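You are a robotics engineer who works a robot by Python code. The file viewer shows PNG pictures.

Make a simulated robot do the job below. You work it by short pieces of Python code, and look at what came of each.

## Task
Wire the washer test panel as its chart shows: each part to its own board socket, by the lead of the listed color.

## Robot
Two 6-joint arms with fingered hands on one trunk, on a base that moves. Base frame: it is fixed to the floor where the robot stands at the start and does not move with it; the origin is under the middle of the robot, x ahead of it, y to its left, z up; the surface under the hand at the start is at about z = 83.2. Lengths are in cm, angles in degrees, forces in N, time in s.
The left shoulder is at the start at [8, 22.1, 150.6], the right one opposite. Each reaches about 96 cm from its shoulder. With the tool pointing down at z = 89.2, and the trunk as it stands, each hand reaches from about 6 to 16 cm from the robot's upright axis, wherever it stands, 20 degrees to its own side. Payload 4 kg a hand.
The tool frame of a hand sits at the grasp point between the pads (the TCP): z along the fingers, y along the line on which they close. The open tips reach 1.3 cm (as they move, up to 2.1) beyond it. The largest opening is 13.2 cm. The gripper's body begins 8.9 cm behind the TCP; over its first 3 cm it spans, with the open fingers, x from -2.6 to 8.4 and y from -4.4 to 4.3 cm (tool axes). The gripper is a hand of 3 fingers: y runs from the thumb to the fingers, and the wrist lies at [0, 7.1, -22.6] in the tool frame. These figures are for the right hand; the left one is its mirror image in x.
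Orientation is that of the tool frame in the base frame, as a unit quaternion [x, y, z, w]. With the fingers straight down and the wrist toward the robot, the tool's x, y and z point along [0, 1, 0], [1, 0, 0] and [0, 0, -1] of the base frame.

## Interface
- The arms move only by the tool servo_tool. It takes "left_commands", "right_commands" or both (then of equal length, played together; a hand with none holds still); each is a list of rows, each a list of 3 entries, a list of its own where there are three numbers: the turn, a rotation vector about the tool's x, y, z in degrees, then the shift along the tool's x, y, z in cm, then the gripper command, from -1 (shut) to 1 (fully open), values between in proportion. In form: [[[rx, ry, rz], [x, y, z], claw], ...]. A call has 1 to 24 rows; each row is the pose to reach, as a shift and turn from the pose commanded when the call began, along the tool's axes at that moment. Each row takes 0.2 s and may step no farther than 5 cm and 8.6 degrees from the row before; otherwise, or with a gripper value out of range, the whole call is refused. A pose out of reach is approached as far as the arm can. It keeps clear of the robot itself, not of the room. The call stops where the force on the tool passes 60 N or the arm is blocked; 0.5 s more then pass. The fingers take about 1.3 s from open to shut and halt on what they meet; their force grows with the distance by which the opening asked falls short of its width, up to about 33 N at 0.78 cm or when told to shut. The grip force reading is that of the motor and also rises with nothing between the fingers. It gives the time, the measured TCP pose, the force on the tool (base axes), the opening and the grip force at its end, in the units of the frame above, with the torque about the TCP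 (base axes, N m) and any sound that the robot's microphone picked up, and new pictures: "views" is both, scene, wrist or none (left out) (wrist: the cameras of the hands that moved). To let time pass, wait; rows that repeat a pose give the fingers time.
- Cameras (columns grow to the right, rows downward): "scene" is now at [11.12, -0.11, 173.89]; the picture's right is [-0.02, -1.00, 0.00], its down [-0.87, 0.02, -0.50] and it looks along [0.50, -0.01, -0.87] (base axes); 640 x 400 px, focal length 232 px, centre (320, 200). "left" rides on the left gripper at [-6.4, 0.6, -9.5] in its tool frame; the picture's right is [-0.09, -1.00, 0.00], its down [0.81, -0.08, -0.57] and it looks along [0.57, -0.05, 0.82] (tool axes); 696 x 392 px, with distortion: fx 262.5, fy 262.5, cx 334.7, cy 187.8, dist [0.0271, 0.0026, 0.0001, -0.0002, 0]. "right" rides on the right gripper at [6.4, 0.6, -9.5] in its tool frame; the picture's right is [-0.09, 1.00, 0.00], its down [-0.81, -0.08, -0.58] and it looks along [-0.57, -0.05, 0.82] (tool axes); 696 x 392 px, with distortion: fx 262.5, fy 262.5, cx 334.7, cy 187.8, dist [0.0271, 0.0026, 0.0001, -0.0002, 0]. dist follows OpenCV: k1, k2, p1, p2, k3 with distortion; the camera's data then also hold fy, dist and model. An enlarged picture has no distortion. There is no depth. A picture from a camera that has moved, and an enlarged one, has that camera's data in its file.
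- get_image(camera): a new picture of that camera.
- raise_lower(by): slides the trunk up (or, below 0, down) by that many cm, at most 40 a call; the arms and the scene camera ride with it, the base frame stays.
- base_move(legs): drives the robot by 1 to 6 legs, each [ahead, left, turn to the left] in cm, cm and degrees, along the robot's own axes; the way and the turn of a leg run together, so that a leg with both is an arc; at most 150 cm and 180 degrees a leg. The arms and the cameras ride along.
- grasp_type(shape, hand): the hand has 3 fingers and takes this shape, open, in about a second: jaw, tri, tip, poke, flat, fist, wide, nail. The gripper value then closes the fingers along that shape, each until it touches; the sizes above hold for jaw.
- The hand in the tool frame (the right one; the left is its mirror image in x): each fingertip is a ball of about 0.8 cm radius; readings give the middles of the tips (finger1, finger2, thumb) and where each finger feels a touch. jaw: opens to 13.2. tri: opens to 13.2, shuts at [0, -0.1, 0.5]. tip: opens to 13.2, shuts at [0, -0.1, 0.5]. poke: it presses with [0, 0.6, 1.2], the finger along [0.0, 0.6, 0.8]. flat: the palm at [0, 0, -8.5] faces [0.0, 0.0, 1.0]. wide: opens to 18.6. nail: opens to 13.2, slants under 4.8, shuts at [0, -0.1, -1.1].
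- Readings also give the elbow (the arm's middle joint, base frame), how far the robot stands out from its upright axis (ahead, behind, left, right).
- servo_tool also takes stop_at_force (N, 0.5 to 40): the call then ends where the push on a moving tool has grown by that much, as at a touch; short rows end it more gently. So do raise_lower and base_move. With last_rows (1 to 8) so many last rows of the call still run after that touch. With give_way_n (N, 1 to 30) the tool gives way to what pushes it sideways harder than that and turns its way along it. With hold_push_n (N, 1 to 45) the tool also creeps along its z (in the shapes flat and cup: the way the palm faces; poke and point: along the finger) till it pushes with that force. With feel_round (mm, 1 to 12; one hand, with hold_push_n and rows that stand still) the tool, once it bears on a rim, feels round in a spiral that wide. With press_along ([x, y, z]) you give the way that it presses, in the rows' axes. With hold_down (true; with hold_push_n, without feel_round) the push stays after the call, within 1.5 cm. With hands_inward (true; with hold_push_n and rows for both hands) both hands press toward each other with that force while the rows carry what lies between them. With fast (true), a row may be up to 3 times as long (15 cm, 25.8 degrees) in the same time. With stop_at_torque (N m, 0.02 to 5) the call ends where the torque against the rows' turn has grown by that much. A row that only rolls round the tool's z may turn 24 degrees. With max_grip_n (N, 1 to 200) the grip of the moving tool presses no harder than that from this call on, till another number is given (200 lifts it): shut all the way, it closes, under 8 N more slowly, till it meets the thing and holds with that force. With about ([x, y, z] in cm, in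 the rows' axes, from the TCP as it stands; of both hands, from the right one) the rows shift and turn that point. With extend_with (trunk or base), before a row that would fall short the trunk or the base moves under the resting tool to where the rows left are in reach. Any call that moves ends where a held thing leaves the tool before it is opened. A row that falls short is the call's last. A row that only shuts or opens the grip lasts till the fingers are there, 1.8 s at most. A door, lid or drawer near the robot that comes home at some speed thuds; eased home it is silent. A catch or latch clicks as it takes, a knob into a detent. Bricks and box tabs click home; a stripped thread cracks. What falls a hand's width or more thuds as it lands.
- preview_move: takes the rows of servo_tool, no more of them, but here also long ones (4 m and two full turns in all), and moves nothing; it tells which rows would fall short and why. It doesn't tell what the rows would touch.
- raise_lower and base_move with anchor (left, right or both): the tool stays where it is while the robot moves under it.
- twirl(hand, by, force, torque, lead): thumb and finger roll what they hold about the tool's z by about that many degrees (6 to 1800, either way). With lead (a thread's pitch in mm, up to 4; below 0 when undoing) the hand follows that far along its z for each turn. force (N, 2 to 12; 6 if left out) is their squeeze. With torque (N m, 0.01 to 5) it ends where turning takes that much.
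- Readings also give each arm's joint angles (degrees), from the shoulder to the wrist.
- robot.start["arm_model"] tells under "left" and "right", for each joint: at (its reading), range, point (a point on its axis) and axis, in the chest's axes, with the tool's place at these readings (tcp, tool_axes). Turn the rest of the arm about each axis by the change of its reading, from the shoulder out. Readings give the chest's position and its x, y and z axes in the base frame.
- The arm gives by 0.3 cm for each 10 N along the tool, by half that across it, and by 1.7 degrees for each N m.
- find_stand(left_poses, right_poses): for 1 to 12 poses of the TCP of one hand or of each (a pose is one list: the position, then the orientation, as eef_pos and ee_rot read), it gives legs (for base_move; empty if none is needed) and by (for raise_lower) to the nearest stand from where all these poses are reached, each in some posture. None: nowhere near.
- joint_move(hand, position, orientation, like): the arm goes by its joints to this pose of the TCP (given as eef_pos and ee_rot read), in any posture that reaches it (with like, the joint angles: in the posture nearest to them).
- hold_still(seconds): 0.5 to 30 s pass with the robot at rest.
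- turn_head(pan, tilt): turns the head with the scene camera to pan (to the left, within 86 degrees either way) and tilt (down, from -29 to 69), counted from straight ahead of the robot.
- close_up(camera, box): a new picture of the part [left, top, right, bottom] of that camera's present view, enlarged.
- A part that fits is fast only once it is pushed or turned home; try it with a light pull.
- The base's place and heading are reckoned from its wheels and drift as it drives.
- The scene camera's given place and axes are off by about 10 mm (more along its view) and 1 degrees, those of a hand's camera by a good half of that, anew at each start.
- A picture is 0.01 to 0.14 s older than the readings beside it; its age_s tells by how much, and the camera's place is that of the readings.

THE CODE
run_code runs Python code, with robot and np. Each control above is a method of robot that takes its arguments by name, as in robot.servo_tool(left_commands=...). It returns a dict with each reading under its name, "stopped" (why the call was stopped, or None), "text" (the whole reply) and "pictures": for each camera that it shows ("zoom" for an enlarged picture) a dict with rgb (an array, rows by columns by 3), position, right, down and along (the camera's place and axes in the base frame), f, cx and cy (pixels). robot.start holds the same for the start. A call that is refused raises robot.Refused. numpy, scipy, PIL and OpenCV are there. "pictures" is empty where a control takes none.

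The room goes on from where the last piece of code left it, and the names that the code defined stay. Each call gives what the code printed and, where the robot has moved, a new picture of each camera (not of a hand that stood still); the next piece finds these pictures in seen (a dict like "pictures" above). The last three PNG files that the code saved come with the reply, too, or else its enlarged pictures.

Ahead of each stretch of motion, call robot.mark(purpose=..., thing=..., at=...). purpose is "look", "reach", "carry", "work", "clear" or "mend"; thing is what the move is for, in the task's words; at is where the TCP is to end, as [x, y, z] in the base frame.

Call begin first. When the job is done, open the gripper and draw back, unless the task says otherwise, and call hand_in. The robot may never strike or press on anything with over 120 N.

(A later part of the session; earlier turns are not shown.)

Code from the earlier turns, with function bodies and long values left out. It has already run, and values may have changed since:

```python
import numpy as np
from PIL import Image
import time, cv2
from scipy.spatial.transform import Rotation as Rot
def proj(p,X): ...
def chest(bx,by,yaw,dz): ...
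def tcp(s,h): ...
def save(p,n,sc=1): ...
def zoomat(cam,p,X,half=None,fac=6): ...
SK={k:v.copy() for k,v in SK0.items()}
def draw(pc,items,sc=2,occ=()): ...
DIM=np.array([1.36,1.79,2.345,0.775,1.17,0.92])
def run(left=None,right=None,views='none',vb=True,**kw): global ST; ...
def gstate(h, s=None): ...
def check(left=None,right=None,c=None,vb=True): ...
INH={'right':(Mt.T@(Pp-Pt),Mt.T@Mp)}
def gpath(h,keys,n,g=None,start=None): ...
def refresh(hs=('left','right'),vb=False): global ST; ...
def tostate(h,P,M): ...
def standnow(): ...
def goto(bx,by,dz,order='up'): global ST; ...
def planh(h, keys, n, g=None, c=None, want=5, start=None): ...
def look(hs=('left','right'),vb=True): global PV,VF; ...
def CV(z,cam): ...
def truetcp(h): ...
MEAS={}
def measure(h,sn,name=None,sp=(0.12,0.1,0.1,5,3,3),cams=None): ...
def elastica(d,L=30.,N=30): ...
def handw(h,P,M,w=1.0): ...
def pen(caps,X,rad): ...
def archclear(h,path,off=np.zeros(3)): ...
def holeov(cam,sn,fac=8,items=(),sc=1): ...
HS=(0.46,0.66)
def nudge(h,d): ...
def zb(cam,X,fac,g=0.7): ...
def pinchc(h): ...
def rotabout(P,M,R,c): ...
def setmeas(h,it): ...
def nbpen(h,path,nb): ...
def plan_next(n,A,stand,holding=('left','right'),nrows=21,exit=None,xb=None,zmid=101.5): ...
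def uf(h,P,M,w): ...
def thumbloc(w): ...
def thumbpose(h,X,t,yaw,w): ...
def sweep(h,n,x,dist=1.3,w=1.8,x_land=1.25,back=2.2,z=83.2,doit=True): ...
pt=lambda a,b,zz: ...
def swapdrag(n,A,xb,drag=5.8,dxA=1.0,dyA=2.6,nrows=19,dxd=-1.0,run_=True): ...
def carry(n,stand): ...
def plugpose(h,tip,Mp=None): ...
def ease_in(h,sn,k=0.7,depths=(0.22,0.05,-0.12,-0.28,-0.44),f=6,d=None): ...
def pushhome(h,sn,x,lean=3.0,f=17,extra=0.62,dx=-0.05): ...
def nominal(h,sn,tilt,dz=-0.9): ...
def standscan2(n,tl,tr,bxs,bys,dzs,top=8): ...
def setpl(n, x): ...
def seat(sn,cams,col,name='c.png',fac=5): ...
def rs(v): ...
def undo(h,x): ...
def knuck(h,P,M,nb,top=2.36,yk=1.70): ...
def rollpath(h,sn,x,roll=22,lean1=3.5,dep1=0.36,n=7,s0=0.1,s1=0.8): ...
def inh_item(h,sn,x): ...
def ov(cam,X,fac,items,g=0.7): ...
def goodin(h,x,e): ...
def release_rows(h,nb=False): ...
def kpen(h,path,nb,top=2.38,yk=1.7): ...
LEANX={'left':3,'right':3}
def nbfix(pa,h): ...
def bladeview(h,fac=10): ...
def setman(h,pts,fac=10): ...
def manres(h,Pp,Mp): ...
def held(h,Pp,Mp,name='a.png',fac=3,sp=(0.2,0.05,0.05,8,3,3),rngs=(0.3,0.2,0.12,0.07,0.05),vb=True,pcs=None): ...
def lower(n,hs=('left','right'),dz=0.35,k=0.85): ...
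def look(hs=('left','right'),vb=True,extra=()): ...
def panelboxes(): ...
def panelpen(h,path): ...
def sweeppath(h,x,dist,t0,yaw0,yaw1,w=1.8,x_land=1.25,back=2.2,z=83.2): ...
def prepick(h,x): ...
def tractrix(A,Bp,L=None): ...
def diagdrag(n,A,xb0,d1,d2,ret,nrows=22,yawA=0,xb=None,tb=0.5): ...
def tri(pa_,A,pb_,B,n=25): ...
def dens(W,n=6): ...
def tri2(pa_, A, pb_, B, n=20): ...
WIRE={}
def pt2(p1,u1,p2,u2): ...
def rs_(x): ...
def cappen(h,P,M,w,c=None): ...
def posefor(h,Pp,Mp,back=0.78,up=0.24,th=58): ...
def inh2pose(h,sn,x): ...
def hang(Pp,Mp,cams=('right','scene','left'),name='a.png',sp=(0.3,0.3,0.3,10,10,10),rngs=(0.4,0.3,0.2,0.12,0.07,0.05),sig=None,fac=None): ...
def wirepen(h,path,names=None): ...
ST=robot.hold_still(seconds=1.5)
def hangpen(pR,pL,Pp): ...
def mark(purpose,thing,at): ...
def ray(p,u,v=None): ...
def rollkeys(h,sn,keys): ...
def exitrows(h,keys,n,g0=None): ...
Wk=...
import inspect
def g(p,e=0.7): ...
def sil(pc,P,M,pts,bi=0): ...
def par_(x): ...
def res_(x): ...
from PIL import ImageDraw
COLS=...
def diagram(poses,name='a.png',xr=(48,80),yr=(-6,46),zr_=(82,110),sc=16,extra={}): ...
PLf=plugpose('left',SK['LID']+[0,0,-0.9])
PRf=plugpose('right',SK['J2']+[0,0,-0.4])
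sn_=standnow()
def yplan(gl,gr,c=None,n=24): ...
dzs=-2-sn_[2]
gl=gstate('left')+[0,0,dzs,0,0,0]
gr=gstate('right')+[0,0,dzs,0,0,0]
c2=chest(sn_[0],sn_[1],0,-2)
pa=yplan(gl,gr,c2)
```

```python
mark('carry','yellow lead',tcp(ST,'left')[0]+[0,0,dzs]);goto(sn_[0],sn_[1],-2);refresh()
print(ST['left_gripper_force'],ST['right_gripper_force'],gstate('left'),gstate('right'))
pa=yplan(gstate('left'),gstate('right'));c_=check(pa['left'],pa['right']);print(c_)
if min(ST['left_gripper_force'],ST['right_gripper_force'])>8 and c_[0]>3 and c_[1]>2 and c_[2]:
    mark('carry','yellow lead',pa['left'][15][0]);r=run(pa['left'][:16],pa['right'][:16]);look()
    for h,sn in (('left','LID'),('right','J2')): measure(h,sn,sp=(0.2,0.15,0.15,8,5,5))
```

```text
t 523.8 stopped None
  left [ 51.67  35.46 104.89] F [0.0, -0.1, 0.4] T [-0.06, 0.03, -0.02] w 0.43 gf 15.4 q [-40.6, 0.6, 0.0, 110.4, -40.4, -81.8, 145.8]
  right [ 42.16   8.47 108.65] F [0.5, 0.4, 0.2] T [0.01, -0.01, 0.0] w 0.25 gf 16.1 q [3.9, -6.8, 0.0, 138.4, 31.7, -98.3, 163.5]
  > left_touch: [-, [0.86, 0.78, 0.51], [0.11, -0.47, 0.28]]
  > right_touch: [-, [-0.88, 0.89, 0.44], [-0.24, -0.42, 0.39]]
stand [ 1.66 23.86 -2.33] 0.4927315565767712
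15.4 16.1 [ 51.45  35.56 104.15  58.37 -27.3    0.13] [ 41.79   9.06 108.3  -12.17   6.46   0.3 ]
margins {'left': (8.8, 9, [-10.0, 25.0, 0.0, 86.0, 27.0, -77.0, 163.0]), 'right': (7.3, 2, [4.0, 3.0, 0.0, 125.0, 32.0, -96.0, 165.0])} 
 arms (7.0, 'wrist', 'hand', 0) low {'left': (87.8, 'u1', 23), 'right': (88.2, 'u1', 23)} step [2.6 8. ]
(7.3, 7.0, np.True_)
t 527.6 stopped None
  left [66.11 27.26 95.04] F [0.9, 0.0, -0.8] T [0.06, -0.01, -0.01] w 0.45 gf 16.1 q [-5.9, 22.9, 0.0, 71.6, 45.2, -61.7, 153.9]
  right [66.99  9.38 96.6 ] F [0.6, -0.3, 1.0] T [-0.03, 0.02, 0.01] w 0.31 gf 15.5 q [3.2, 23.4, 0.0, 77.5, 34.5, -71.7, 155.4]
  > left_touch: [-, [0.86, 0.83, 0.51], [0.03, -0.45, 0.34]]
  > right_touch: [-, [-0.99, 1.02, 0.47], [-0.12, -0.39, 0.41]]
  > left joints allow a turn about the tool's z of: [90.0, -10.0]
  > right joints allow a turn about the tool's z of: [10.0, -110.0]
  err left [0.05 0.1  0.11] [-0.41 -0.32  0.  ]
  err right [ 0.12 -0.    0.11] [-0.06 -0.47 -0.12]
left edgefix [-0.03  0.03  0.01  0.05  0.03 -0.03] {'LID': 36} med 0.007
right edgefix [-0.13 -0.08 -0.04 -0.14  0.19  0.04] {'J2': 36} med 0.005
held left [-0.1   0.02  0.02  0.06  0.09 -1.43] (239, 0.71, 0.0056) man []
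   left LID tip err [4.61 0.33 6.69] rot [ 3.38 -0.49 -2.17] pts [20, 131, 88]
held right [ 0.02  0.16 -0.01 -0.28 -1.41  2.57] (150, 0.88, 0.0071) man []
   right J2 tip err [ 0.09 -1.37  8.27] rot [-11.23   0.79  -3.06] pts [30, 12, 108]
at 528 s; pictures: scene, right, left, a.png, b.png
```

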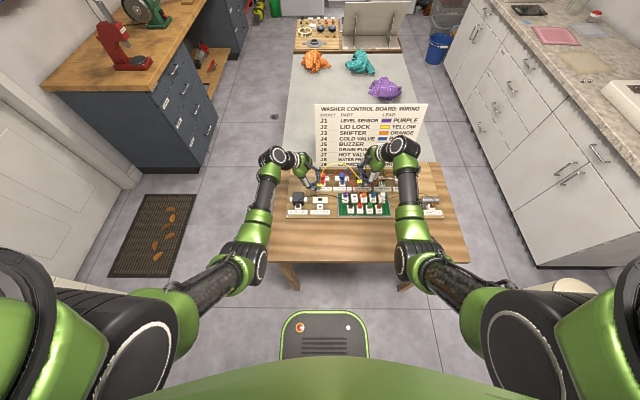

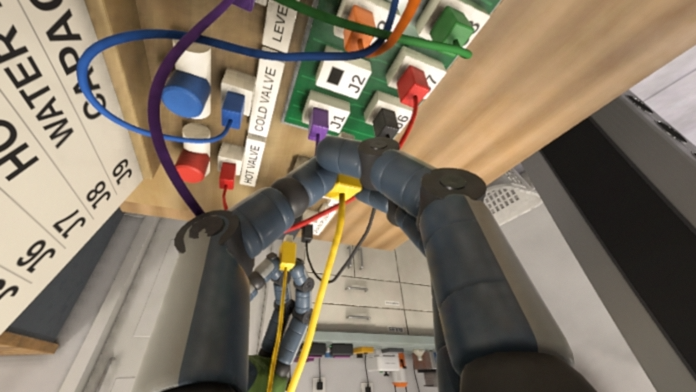

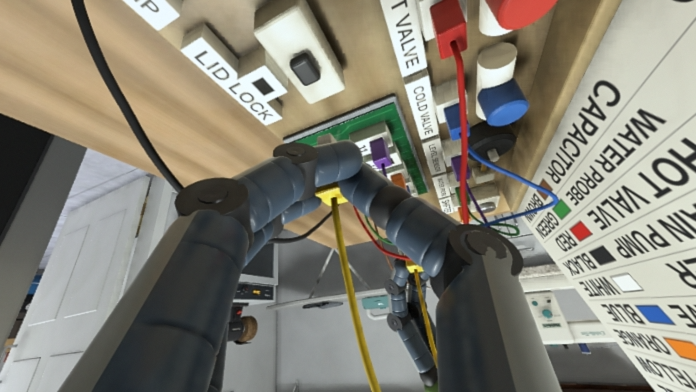

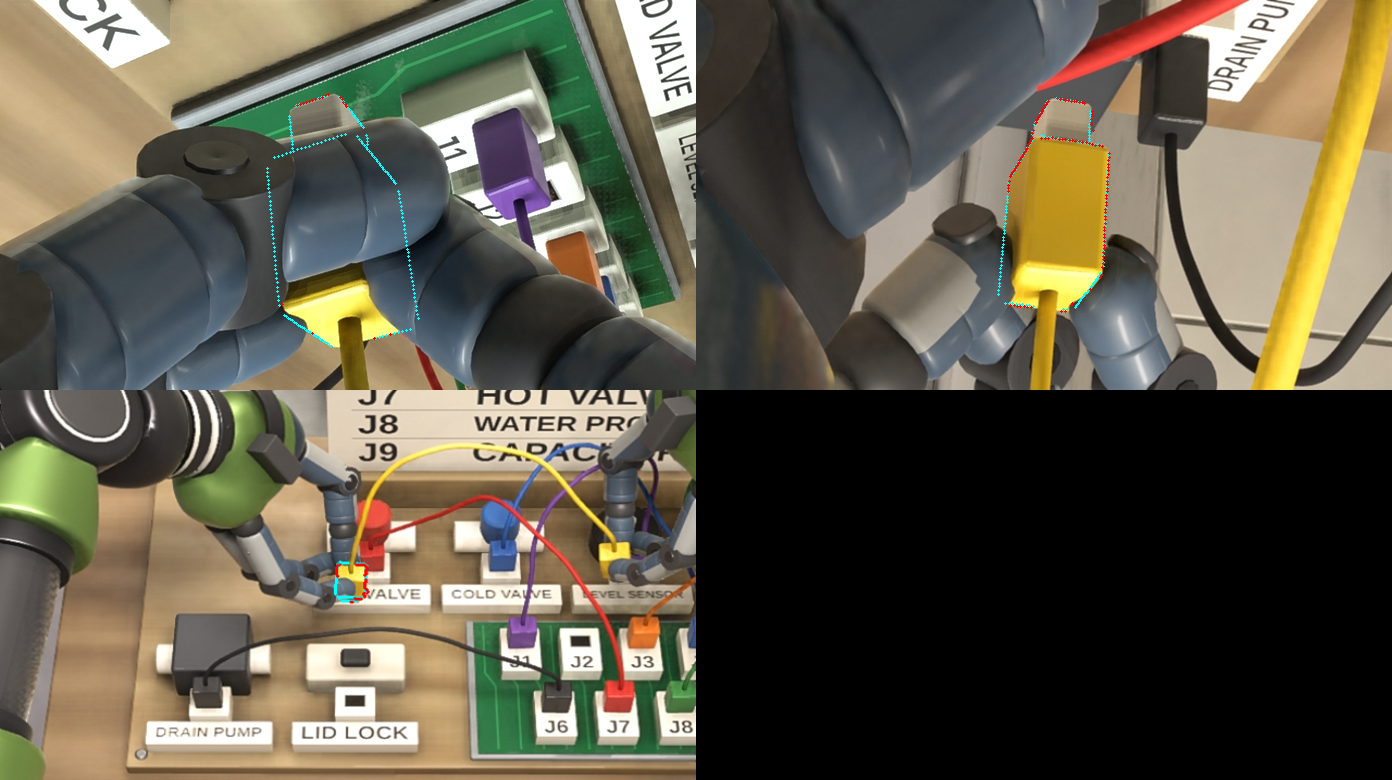

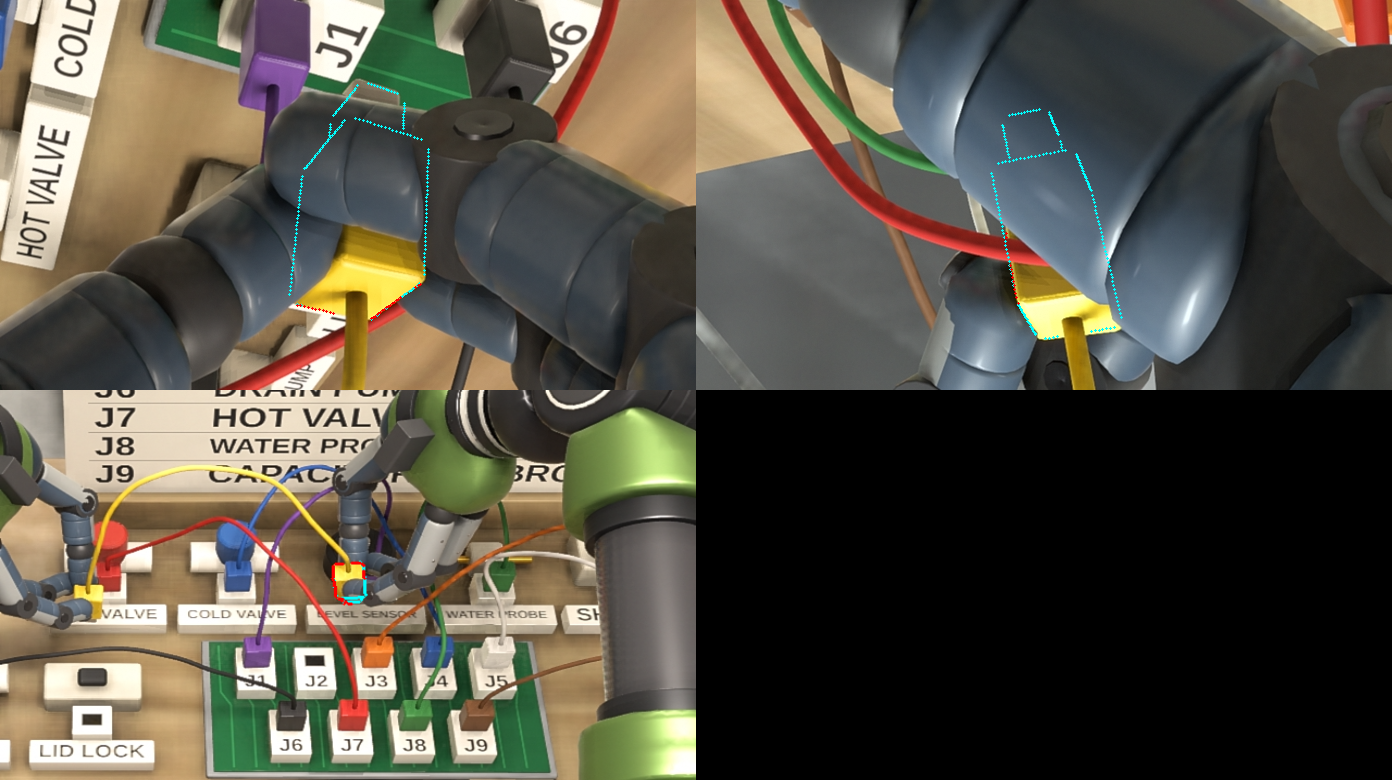

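```python
zl=CV(zoomat('left',PV['left'],[65.5,26,86],fac=4),'left');zs=CV(zoomat('scene',PV['scene'],[65.5,26,86],fac=20),'scene')
save(np.concatenate([zl['rgb'],zs['rgb'][:390]],1),'a.png')
print(INH, knuck('right',*plugpose('right',SK['J2']+[0,0,-0.38]),'J3',yk=1.45))
```

```text
{'right': (array([-0.47,  0.34,  1.2 ]), array([[ 0.47,  0.74,  0.48],
       [-0.87,  0.47,  0.12],
       [-0.13, -0.47,  0.87]])), 'left': (array([0.43, 0.1 , 1.26]), array([[-0.46,  0.73, -0.51],
       [-0.88, -0.45,  0.16],
       [-0.11,  0.52,  0.85]]))} 0.15
at 528 s; pictures: a.png
```

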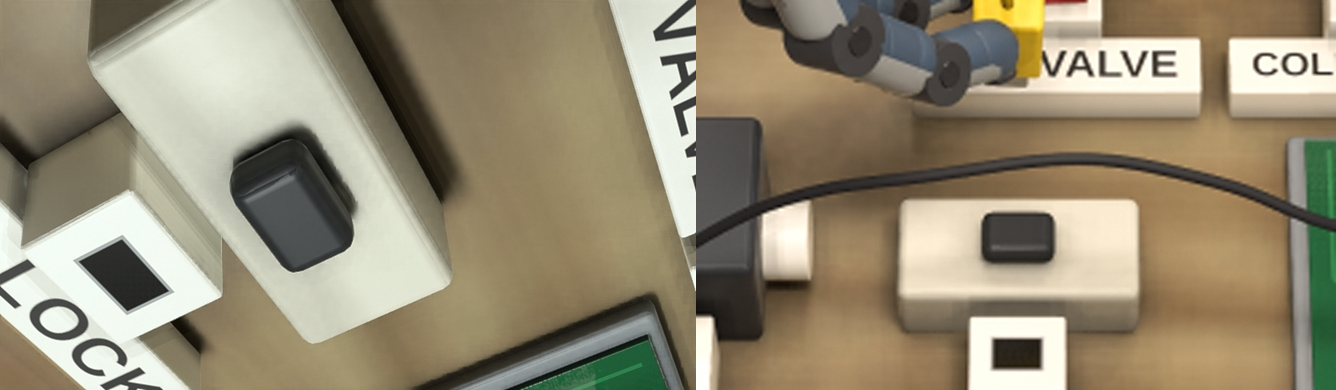

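```python
print('latch',pt2(zl,(285,222),zs,(1018-696,228)),'body',pt2(zl,(318,340),zs,(1136-696,296)))
tl=tostate('left',*plugpose('left',SK['LID']+[0,0,1.3]));tr=tostate('right',*plugpose('right',SK['J2']+[0,0,1.3]));gl=gstate('left');gr=gstate('right')
pa={'left':planh('left',[(0.3,np.r_[gl[0]-0.5,tl[1]+0.2,92.8,tl[3:]]),(0.8,np.r_[tl[0]+0.9,tl[1],90.4,tl[3:]]),(1,tl)],12),
    'right':planh('right',[(0.3,np.r_[tr[0]+0.1,gr[1]+0.15,94.0,tr[3:]]),(0.8,np.r_[tr[0],tr[1]-0.15,90.6,tr[3:]]),(1,tr)],12)}
c_=check(pa['left'],pa['right']);print(c_,tl,tr)
print([round(float((P+M@INH['left'][0]+(M@INH['left'][1])[:,2]*2.1)[2]),1) for P,M,_ in pa['left']]);print(wirepen('right',pa['right'],['red']),wirepen('right',pa['right'],['orange']))
```

```text
latch (array([64.54, 26.14, 86.33]), np.float64(0.1759103808343394)) body (array([63.17, 22.83, 85.24]), np.float64(0.12513869863952543))
margins {'left': (18.9, 0, [-6.0, 24.0, 0.0, 69.0, 46.0, -60.0, 153.0]), 'right': (18.4, 0, [3.0, 24.0, 0.0, 75.0, 35.0, -71.0, 154.0])} 
 arms (13.0, 't3', 't3', 8) low {'left': (87.8, 'u1', 11), 'right': (88.1, 'u1', 11)} step [0.8 0.9]
(18.4, 13.0, np.True_) [ 61.26  26.18  89.76 -28.84  -3.74   1.36] [ 66.62  11.52  89.68 -18.06   4.45   3.19]
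[91.6, 91.1, 90.4, 89.8, 89.3, 88.8, 88.4, 88.0, 87.6, 87.3, 87.0, 86.8]
[(-1.3, 'l1', 'red'), (-1.2, 'l1', 'red'), (-1.1, 'l1', 'red'), (-1.1, 'l1', 'red'), (-1.0, 'l1', 'red'), (-0.8, 'l2', 'red'), (-0.4, 'l2', 'red'), (-0.2, 'l2', 'red'), (-0.1, 'l2', 'red'), (-0.1, 'l2', 'red'), (-0.2, 'l2', 'red'), (-0.2, 'l2', 'red')] [(-2.7, 'u1', 'orange'), (-2.3, 'u1', 'orange'), (-2.0, 'u1', 'orange'), (-1.6, 'u1', 'orange'), (-1.4, 'u1', 'orange'), (-1.3, 'u1', 'orange'), (-1.1, 'u2', 'orange'), (-1.1, 'u2', 'orange'), (-1.1, 'u2', 'orange'), (-1.0, 'u2', 'orange'), (-0.9, 'u2', 'orange'), (-0.8, 'u2', 'orange')]
at 528 s; pictures: none, as the robot has not moved
```

```python
mark('carry','yellow lead',pa['left'][-1][0]);r=run(pa['left'],pa['right'],stop_at_force=6);look()
for h,sn in (('left','LID'),('right','J2')): measure(h,sn,sp=(0.15,0.12,0.12,6,4,4))
```

```text
t 531.3 stopped None
  left [61.67 26.83 89.71] F [0.7, 0.5, 0.3] T [-0.02, -0.03, -0.01] w 0.52 gf 16.5 q [-6.7, 15.4, 0.0, 73.3, 46.6, -56.0, 152.1]
  right [66.93 11.13 89.91] F [-0.3, 0.8, 0.3] T [0.02, 0.01, -0.01] w 0.31 gf 15.9 q [1.7, 24.4, 0.0, 64.5, 38.7, -62.7, 146.2]
  > left_touch: [-, [0.91, 0.82, 0.48], [0.12, -0.54, 0.29]]
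  > right_touch: [-, [-0.95, 1.03, 0.48], [-0.09, -0.28, 0.4]]
  > left joints allow a turn about the tool's z of: [100.0, -10.0]
  > right joints allow a turn about the tool's z of: [20.0, -70.0]
  err left [ 0.08 -0.01 -0.12] [-0.11  0.4  -0.09]
  err right [-0.03  0.24  0.03] [ 0.08  0.14 -0.18]
left edgefix [ 0.02  0.04  0.02  0.1  -0.09 -0.06] {'LID': 30} med 0.007
right edgefix [-0.05 -0.06 -0.02 -0.12  0.08  0.01] {'J2': 36} med 0.006
held left [-0.06 -0.03  0.02 -0.3   1.73 -0.85] (244, 0.77, 0.0093) man []
   left LID tip err [0.04 0.08 1.24] rot [ 2.77 -1.44  0.83] pts [43, 105, 96]
held right [0.03 0.02 0.03 1.04 2.96 0.59] (129, 0.78, 0.0081) man []
   right J2 tip err [0.23 0.3  1.5 ] rot [-9.82 -2.89 -0.51] pts [12, 22, 95]
at 531 s; pictures: scene, right, left, a.png, b.png
```

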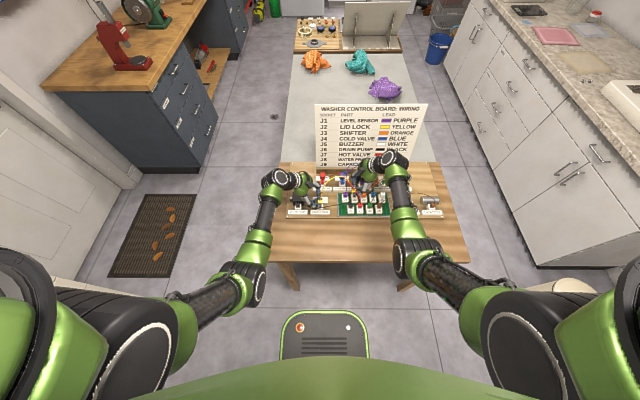

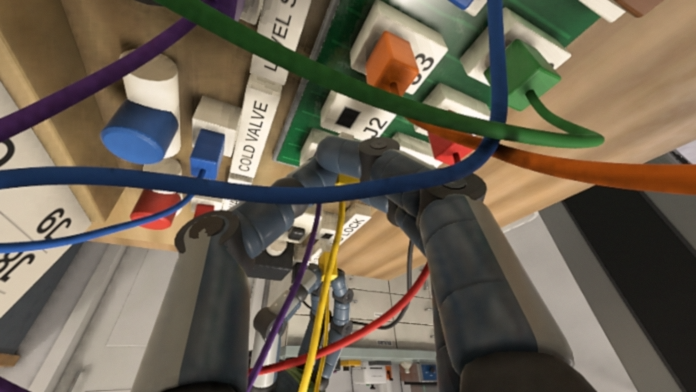

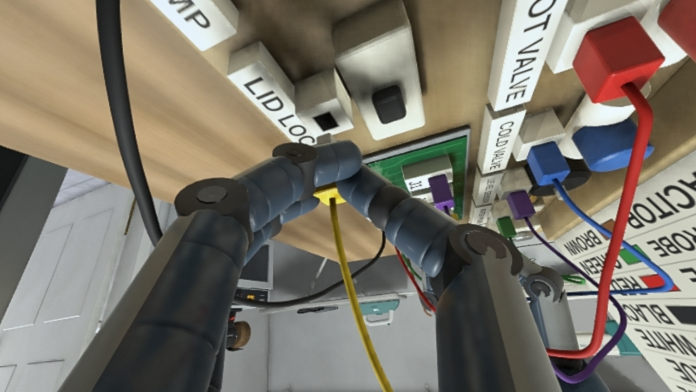

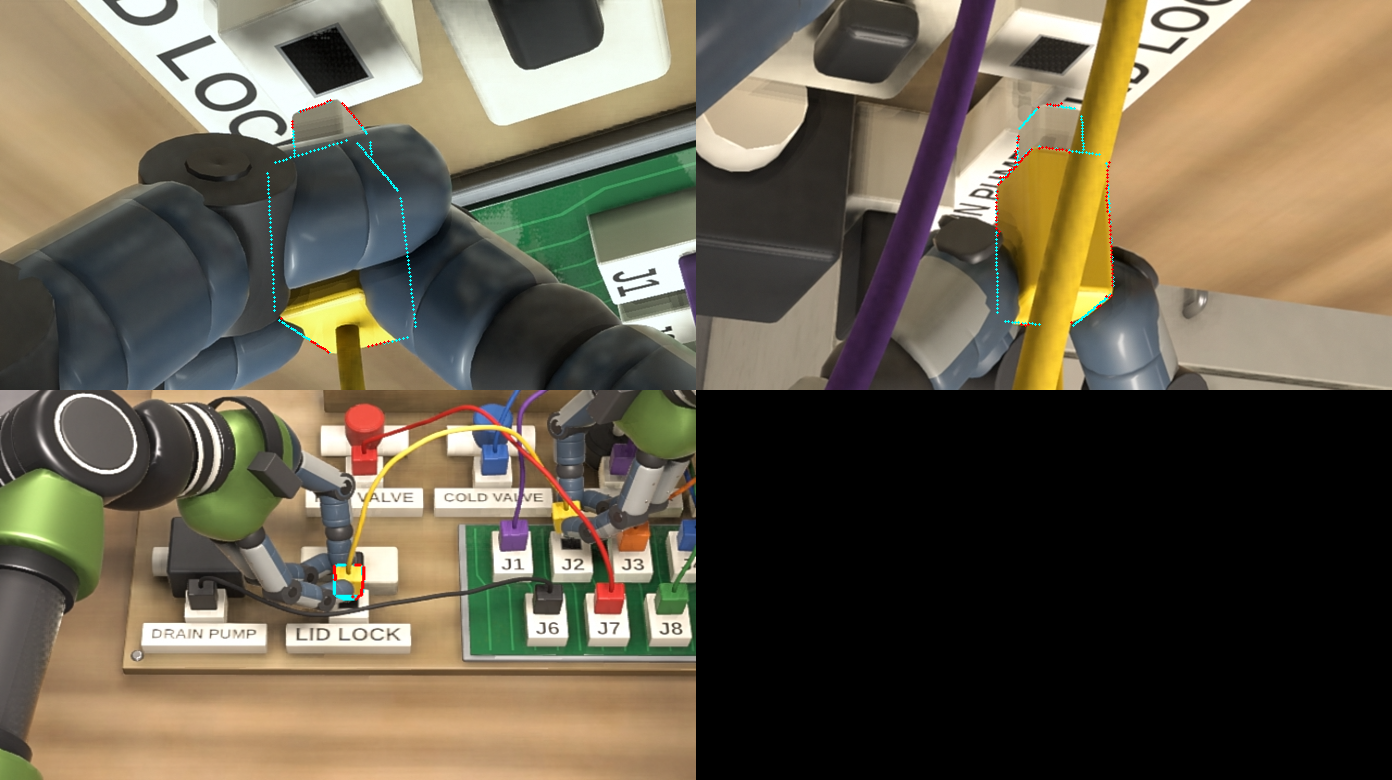

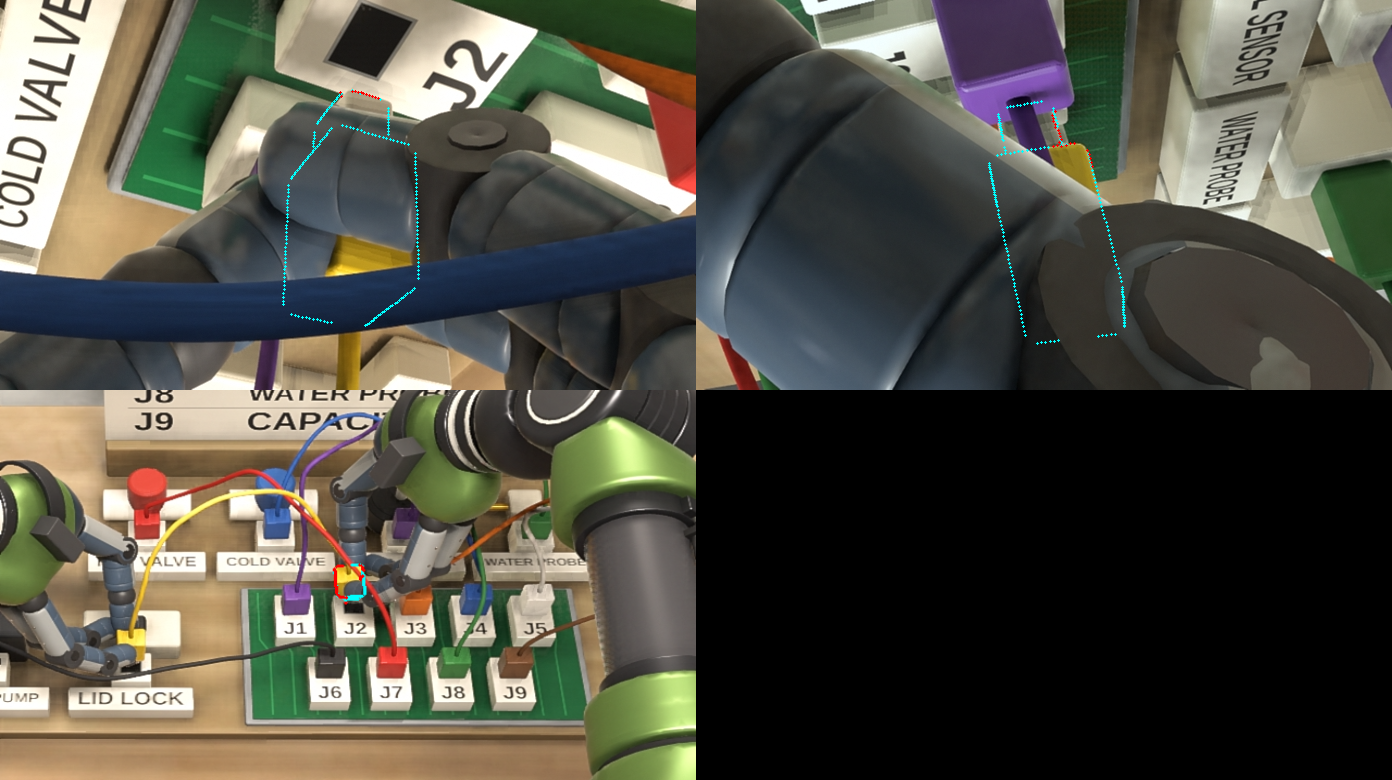

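```python
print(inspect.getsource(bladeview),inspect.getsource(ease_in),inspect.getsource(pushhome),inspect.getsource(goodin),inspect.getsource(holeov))
o=bladeview('right',10)
print(INH)
```

```text
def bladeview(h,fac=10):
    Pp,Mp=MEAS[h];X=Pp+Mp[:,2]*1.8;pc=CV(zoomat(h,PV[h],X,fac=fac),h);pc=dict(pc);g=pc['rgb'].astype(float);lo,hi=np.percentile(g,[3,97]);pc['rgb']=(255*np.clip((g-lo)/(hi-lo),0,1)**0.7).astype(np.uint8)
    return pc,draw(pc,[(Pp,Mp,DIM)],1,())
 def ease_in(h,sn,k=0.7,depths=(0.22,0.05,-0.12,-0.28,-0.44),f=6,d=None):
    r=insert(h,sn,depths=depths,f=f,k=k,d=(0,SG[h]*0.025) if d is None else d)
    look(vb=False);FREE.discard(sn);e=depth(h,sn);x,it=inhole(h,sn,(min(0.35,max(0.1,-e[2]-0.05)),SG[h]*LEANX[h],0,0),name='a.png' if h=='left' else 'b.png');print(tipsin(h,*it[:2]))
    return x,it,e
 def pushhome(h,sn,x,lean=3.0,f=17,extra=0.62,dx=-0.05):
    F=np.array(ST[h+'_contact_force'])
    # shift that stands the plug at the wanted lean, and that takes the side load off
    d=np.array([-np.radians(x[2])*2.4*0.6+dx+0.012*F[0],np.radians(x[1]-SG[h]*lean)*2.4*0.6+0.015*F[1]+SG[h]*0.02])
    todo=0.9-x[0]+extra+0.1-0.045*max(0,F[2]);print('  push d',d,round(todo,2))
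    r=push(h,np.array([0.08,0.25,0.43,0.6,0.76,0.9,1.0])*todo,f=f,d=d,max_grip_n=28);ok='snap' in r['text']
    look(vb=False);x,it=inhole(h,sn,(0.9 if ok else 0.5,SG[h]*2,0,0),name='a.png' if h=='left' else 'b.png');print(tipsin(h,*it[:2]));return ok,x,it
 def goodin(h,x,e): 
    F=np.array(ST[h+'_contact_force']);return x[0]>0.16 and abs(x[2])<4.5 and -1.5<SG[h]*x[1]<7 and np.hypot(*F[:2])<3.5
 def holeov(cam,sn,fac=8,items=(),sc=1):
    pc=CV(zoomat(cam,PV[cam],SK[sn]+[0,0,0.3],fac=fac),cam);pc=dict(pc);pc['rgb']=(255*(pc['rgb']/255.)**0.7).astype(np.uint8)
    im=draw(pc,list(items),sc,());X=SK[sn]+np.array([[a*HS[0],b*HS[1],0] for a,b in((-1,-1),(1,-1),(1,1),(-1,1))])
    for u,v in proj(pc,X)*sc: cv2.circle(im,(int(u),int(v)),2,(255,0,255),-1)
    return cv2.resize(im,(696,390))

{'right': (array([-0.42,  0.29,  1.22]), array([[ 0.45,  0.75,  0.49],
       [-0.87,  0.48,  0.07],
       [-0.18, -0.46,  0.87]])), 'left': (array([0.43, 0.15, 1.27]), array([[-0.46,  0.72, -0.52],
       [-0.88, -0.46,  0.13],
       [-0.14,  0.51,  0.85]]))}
at 531 s; pictures: 4642_zoom.png
```

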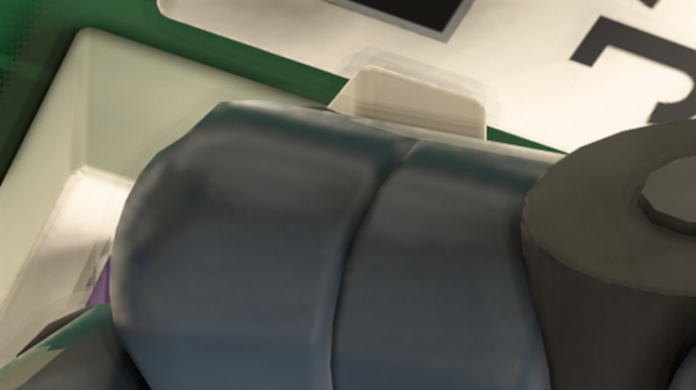

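```python
setman('right',[(331,105),(350,80),(374,66),(420,80),(470,96),(486,112),(487,135)],10)
INH['right']=(np.array([-0.47,0.34,1.2]),Rot.from_matrix(np.array([[0.47,0.74,0.48],[-0.87,0.47,0.12],[-0.13,-0.47,0.87]])).as_matrix())
Pt,Mt=truetcp('right');print('man before',manres('right',Pt+Mt@INH['right'][0],Mt@INH['right'][1]).round(2),VF)
measure('right','J2',sp=(0.1,0.08,0.08,3,1.5,2));print(INH['right'])
pc,im=bladeview('right',10);save(im,'a.png')
zs=CV(zoomat('scene',PV['scene'],SK['J2']+[0,0,2],fac=24),'scene');im=draw(zs,[(*MEAS['right'],DIM)],1,())
for u,v in proj(zs,SK['J2']+np.array([[a*HS[0],b*HS[1],0] for a,b in((-1,-1),(1,-1),(1,1),(-1,1))])): cv2.circle(im,(int(u),int(v)),2,(255,0,255),-1)
save(im,'c.png')
```

```text
man before [ 0.12  0.12  0.08  0.03  0.04 -0.02 -0.09] {'left': array([ 0.02,  0.04,  0.02,  0.1 , -0.09, -0.06]), 'right': array([-0.05, -0.06, -0.02, -0.12,  0.08,  0.01]), 'scene': array([ 0.04, -0.04, -0.01, -0.01, -0.01,  0.  ])}
held right [0.04 0.02 0.03 0.29 1.76 1.08] (126, 0.74, 0.0112) man [-0.    0.01  0.    0.    0.01  0.    0.01]
   right J2 tip err [0.18 0.27 1.51] rot [-10.48  -1.73  -1.02] pts [12, 21, 93]
(array([-0.42,  0.3 ,  1.22]), array([[ 0.47,  0.74,  0.49],
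       [-0.87,  0.49,  0.09],
       [-0.17, -0.47,  0.87]]))
at 531 s; pictures: b.png, a.png, c.png
```

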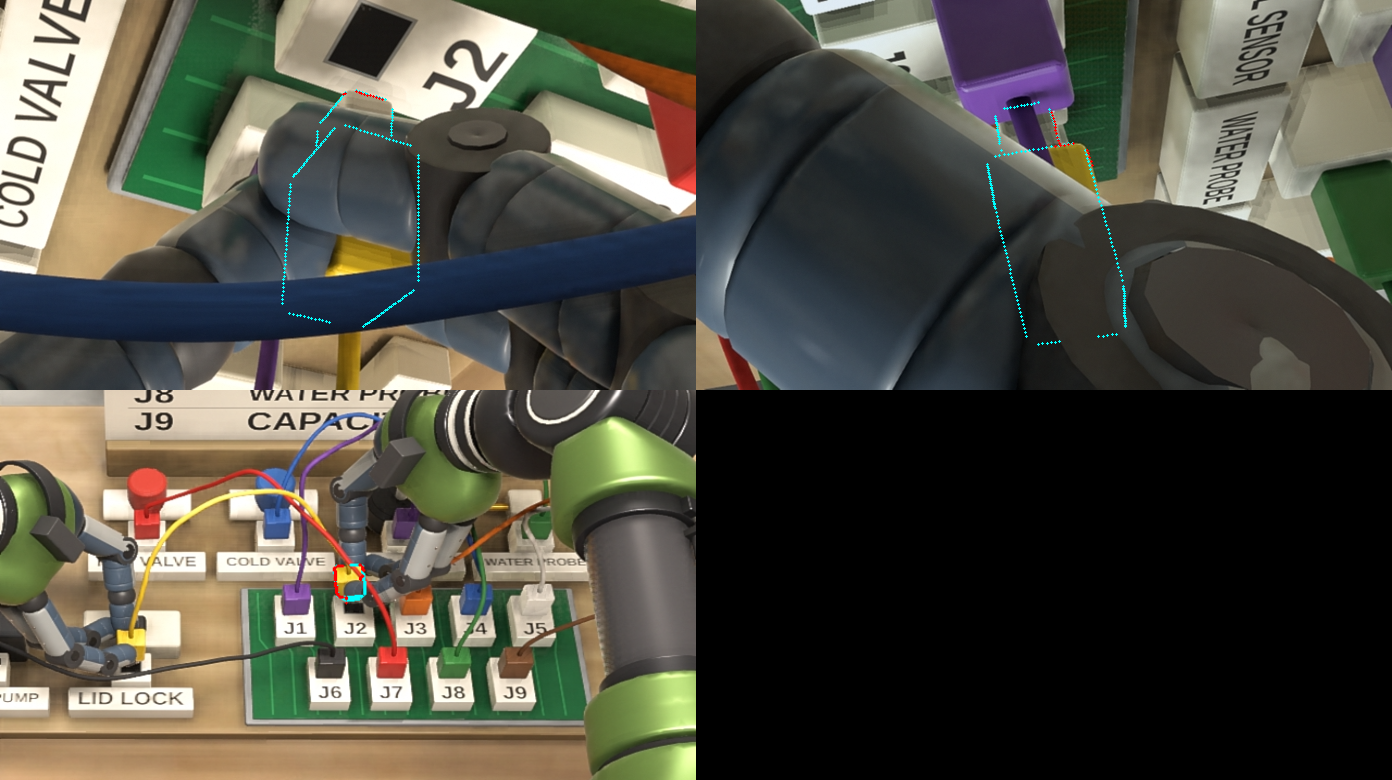

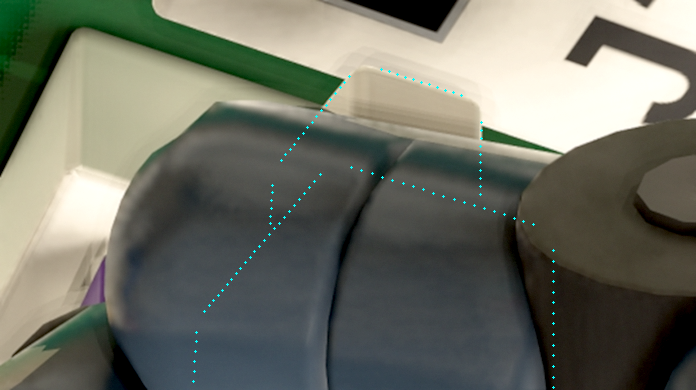

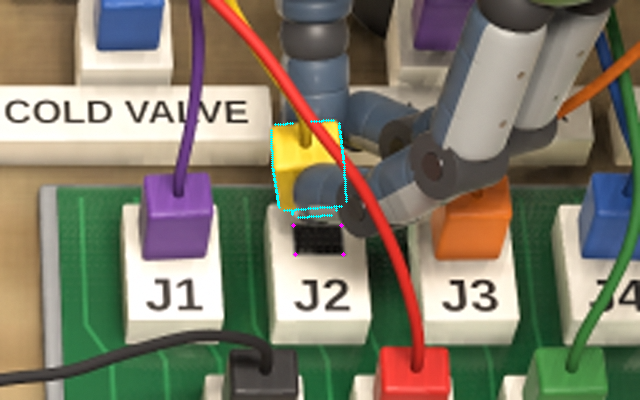

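```python
o=lower('yellow',k=0.7)
print(knuck('right',*truetcp('right'),'J3',yk=1.45),ST['right_fingertips'])
```

```text
(17.8, 12.9, np.True_)
t 532.5 stopped None
  left [61.65 26.84 88.78] F [0.5, -0.4, -0.6] T [0.01, 0.01, 0.01] w 0.52 gf 16.2 q [-6.9, 16.2, 0.0, 71.1, 46.7, -55.6, 151.2]
  right [66.95 10.81 88.8 ] F [0.3, -0.1, 0.0] T [0.01, 0.01, 0.01] w 0.31 gf 15.7 q [1.8, 25.6, 0.0, 60.8, 38.8, -62.1, 144.7]
  > left_touch: [-, [0.95, 0.78, 0.44], [0.08, -0.5, 0.36]]
  > right_touch: [-, [-0.9, 0.97, 0.5], [-0.08, -0.21, 0.44]]
  > left joints allow a turn about the tool's z of: [90.0, -10.0]
  > right joints allow a turn about the tool's z of: [20.0, -60.0]
  err left [ 0.14  0.1  -0.16] [ 0.24 -0.45  0.07]
  err right [ 0.13 -0.08 -0.06] [-0.03 -0.03  0.14]
left edgefix [-0.    0.04  0.01  0.11  0.01  0.  ] {'LID': 15} med 0.001
right edgefix [-0.07 -0.04 -0.01 -0.1   0.16  0.05] {'J2': 15} med 0.002
held left [ 0.02 -0.04 -0.01 -0.34 -0.39  0.77] (181, 0.61, 0.0137) man []
   left LID tip err [-0.04 -0.05  0.28] rot [ 2.97 -0.52 -0.36] pts [36, 50, 95]
held right [ 0.    0.06 -0.07 -0.66  0.81 -0.79] (131, 0.63, 0.0074) man [-0.  0.  0.  0. -0. -0.  0.]
   right J2 tip err [ 0.07 -0.1   0.4 ] rot [-11.64  -1.32   0.65] pts [27, 104]
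0.71 [[1.18, -0.04, 0.24], [-1.22, 1.36, 0.6], [-0.01, -0.79, 0.31]]
at 533 s; pictures: scene, right, left, a.png, b.png, c.png
```

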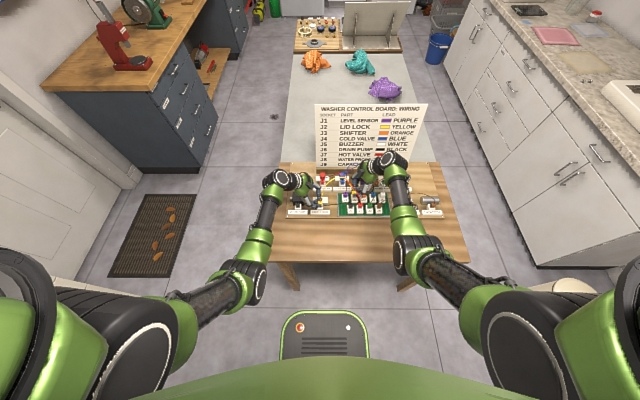

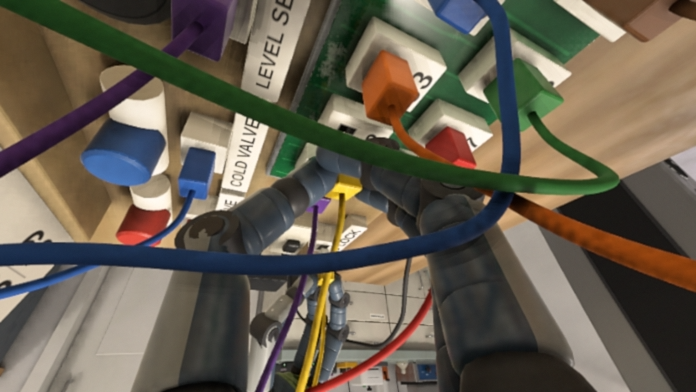

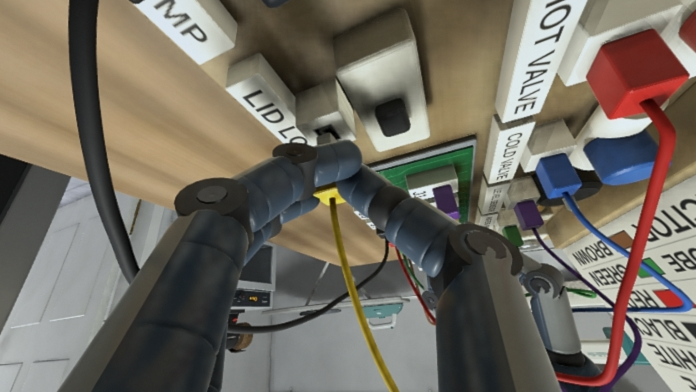

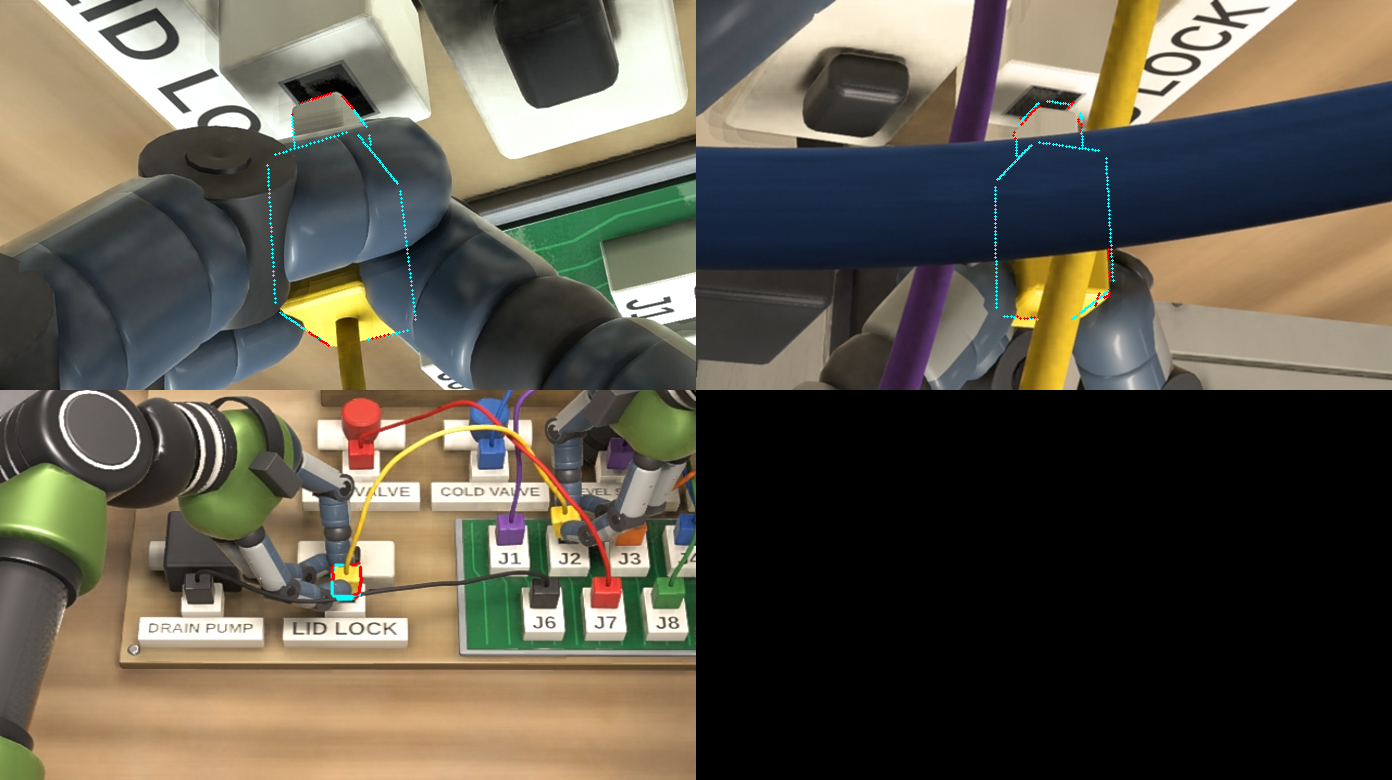

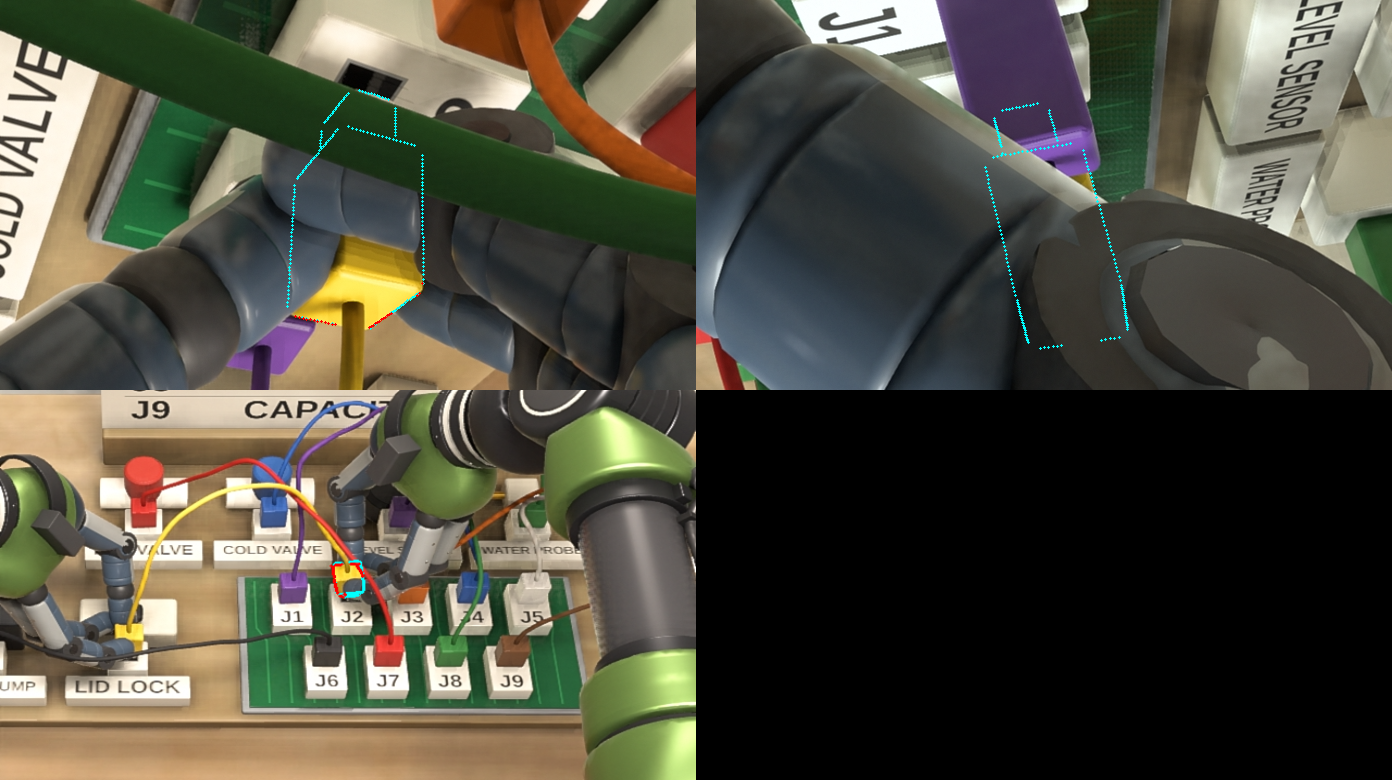

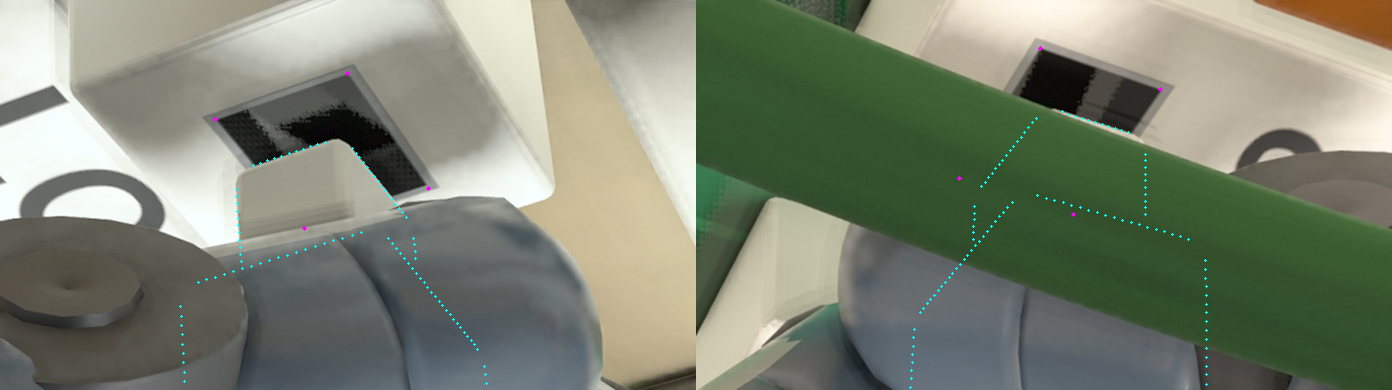

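```python
x,it,e=ease_in('left','LID',k=0.8,depths=(0.15,0.02,-0.12,-0.28,-0.46))
if goodin('left',x,e):
    okL,xL,itL=pushhome('left','LID',x,f=25,extra=0.6);print(okL)
```

```text
t 533.9 stopped None
  left [61.62 26.95 88.23] F [0.3, -0.6, 3.4] T [-0.03, 0.03, 0.06] w 0.53 gf 16.3 q [-6.8, 16.8, 0.0, 69.2, 47.2, -55.2, 150.4]
  > left_touch: [-, [0.89, 0.75, 0.53], [0.07, -0.52, 0.28]]
  > right_touch: [-, [-0.86, 1.02, 0.55], [-0.14, -0.34, 0.3]]
  > left joints allow a turn about the tool's z of: [80.0, -10.0]
  err left [0.08 0.09 0.17] [-0.2   0.21 -0.34]
  by hand: tip [-0.03 -0.   -0.35] rot [ 2.79  0.01 -0.31]
inhole LID [ 0.3   1.88  0.11 -0.09 -0.03 -0.  ] (191, 0.51, 0.0185)
[[ 1.25 -1.61 -0.08]
 [-1.24 -0.33 -0.82]
 [ 1.35 -0.29 -0.81]]
  push d [-0.05 -0.02] 1.15
t 535.6 stopped None
  left [61.6  26.93 87.45] F [-0.6, 0.4, 10.9] T [-0.07, 0.08, -0.03] w 0.54 gf 27.5 q [-6.7, 17.3, 0.0, 67.0, 48.4, -54.2, 148.8]
  > left_touch: [-, [0.9, 0.86, 0.49], [-0.03, -0.42, 0.22]]
  > right_touch: [-, [-0.86, 0.98, 0.52], [-0.15, -0.31, 0.42]]
  > left joints allow a turn about the tool's z of: [70.0, -10.0]
  > heard: snap
  err left [0.03 0.05 0.43] [-0.22  0.12 -0.22]
inhole LID [ 0.91  0.73 -1.16  0.58  0.   -0.02] (174, 0.7, 0.0133)
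[[ 1.53 -1.53 -0.12]
 [-1.13 -0.38 -0.79]
 [ 1.17 -0.54 -0.77]]
True
at 536 s; pictures: scene, left, a.png
```

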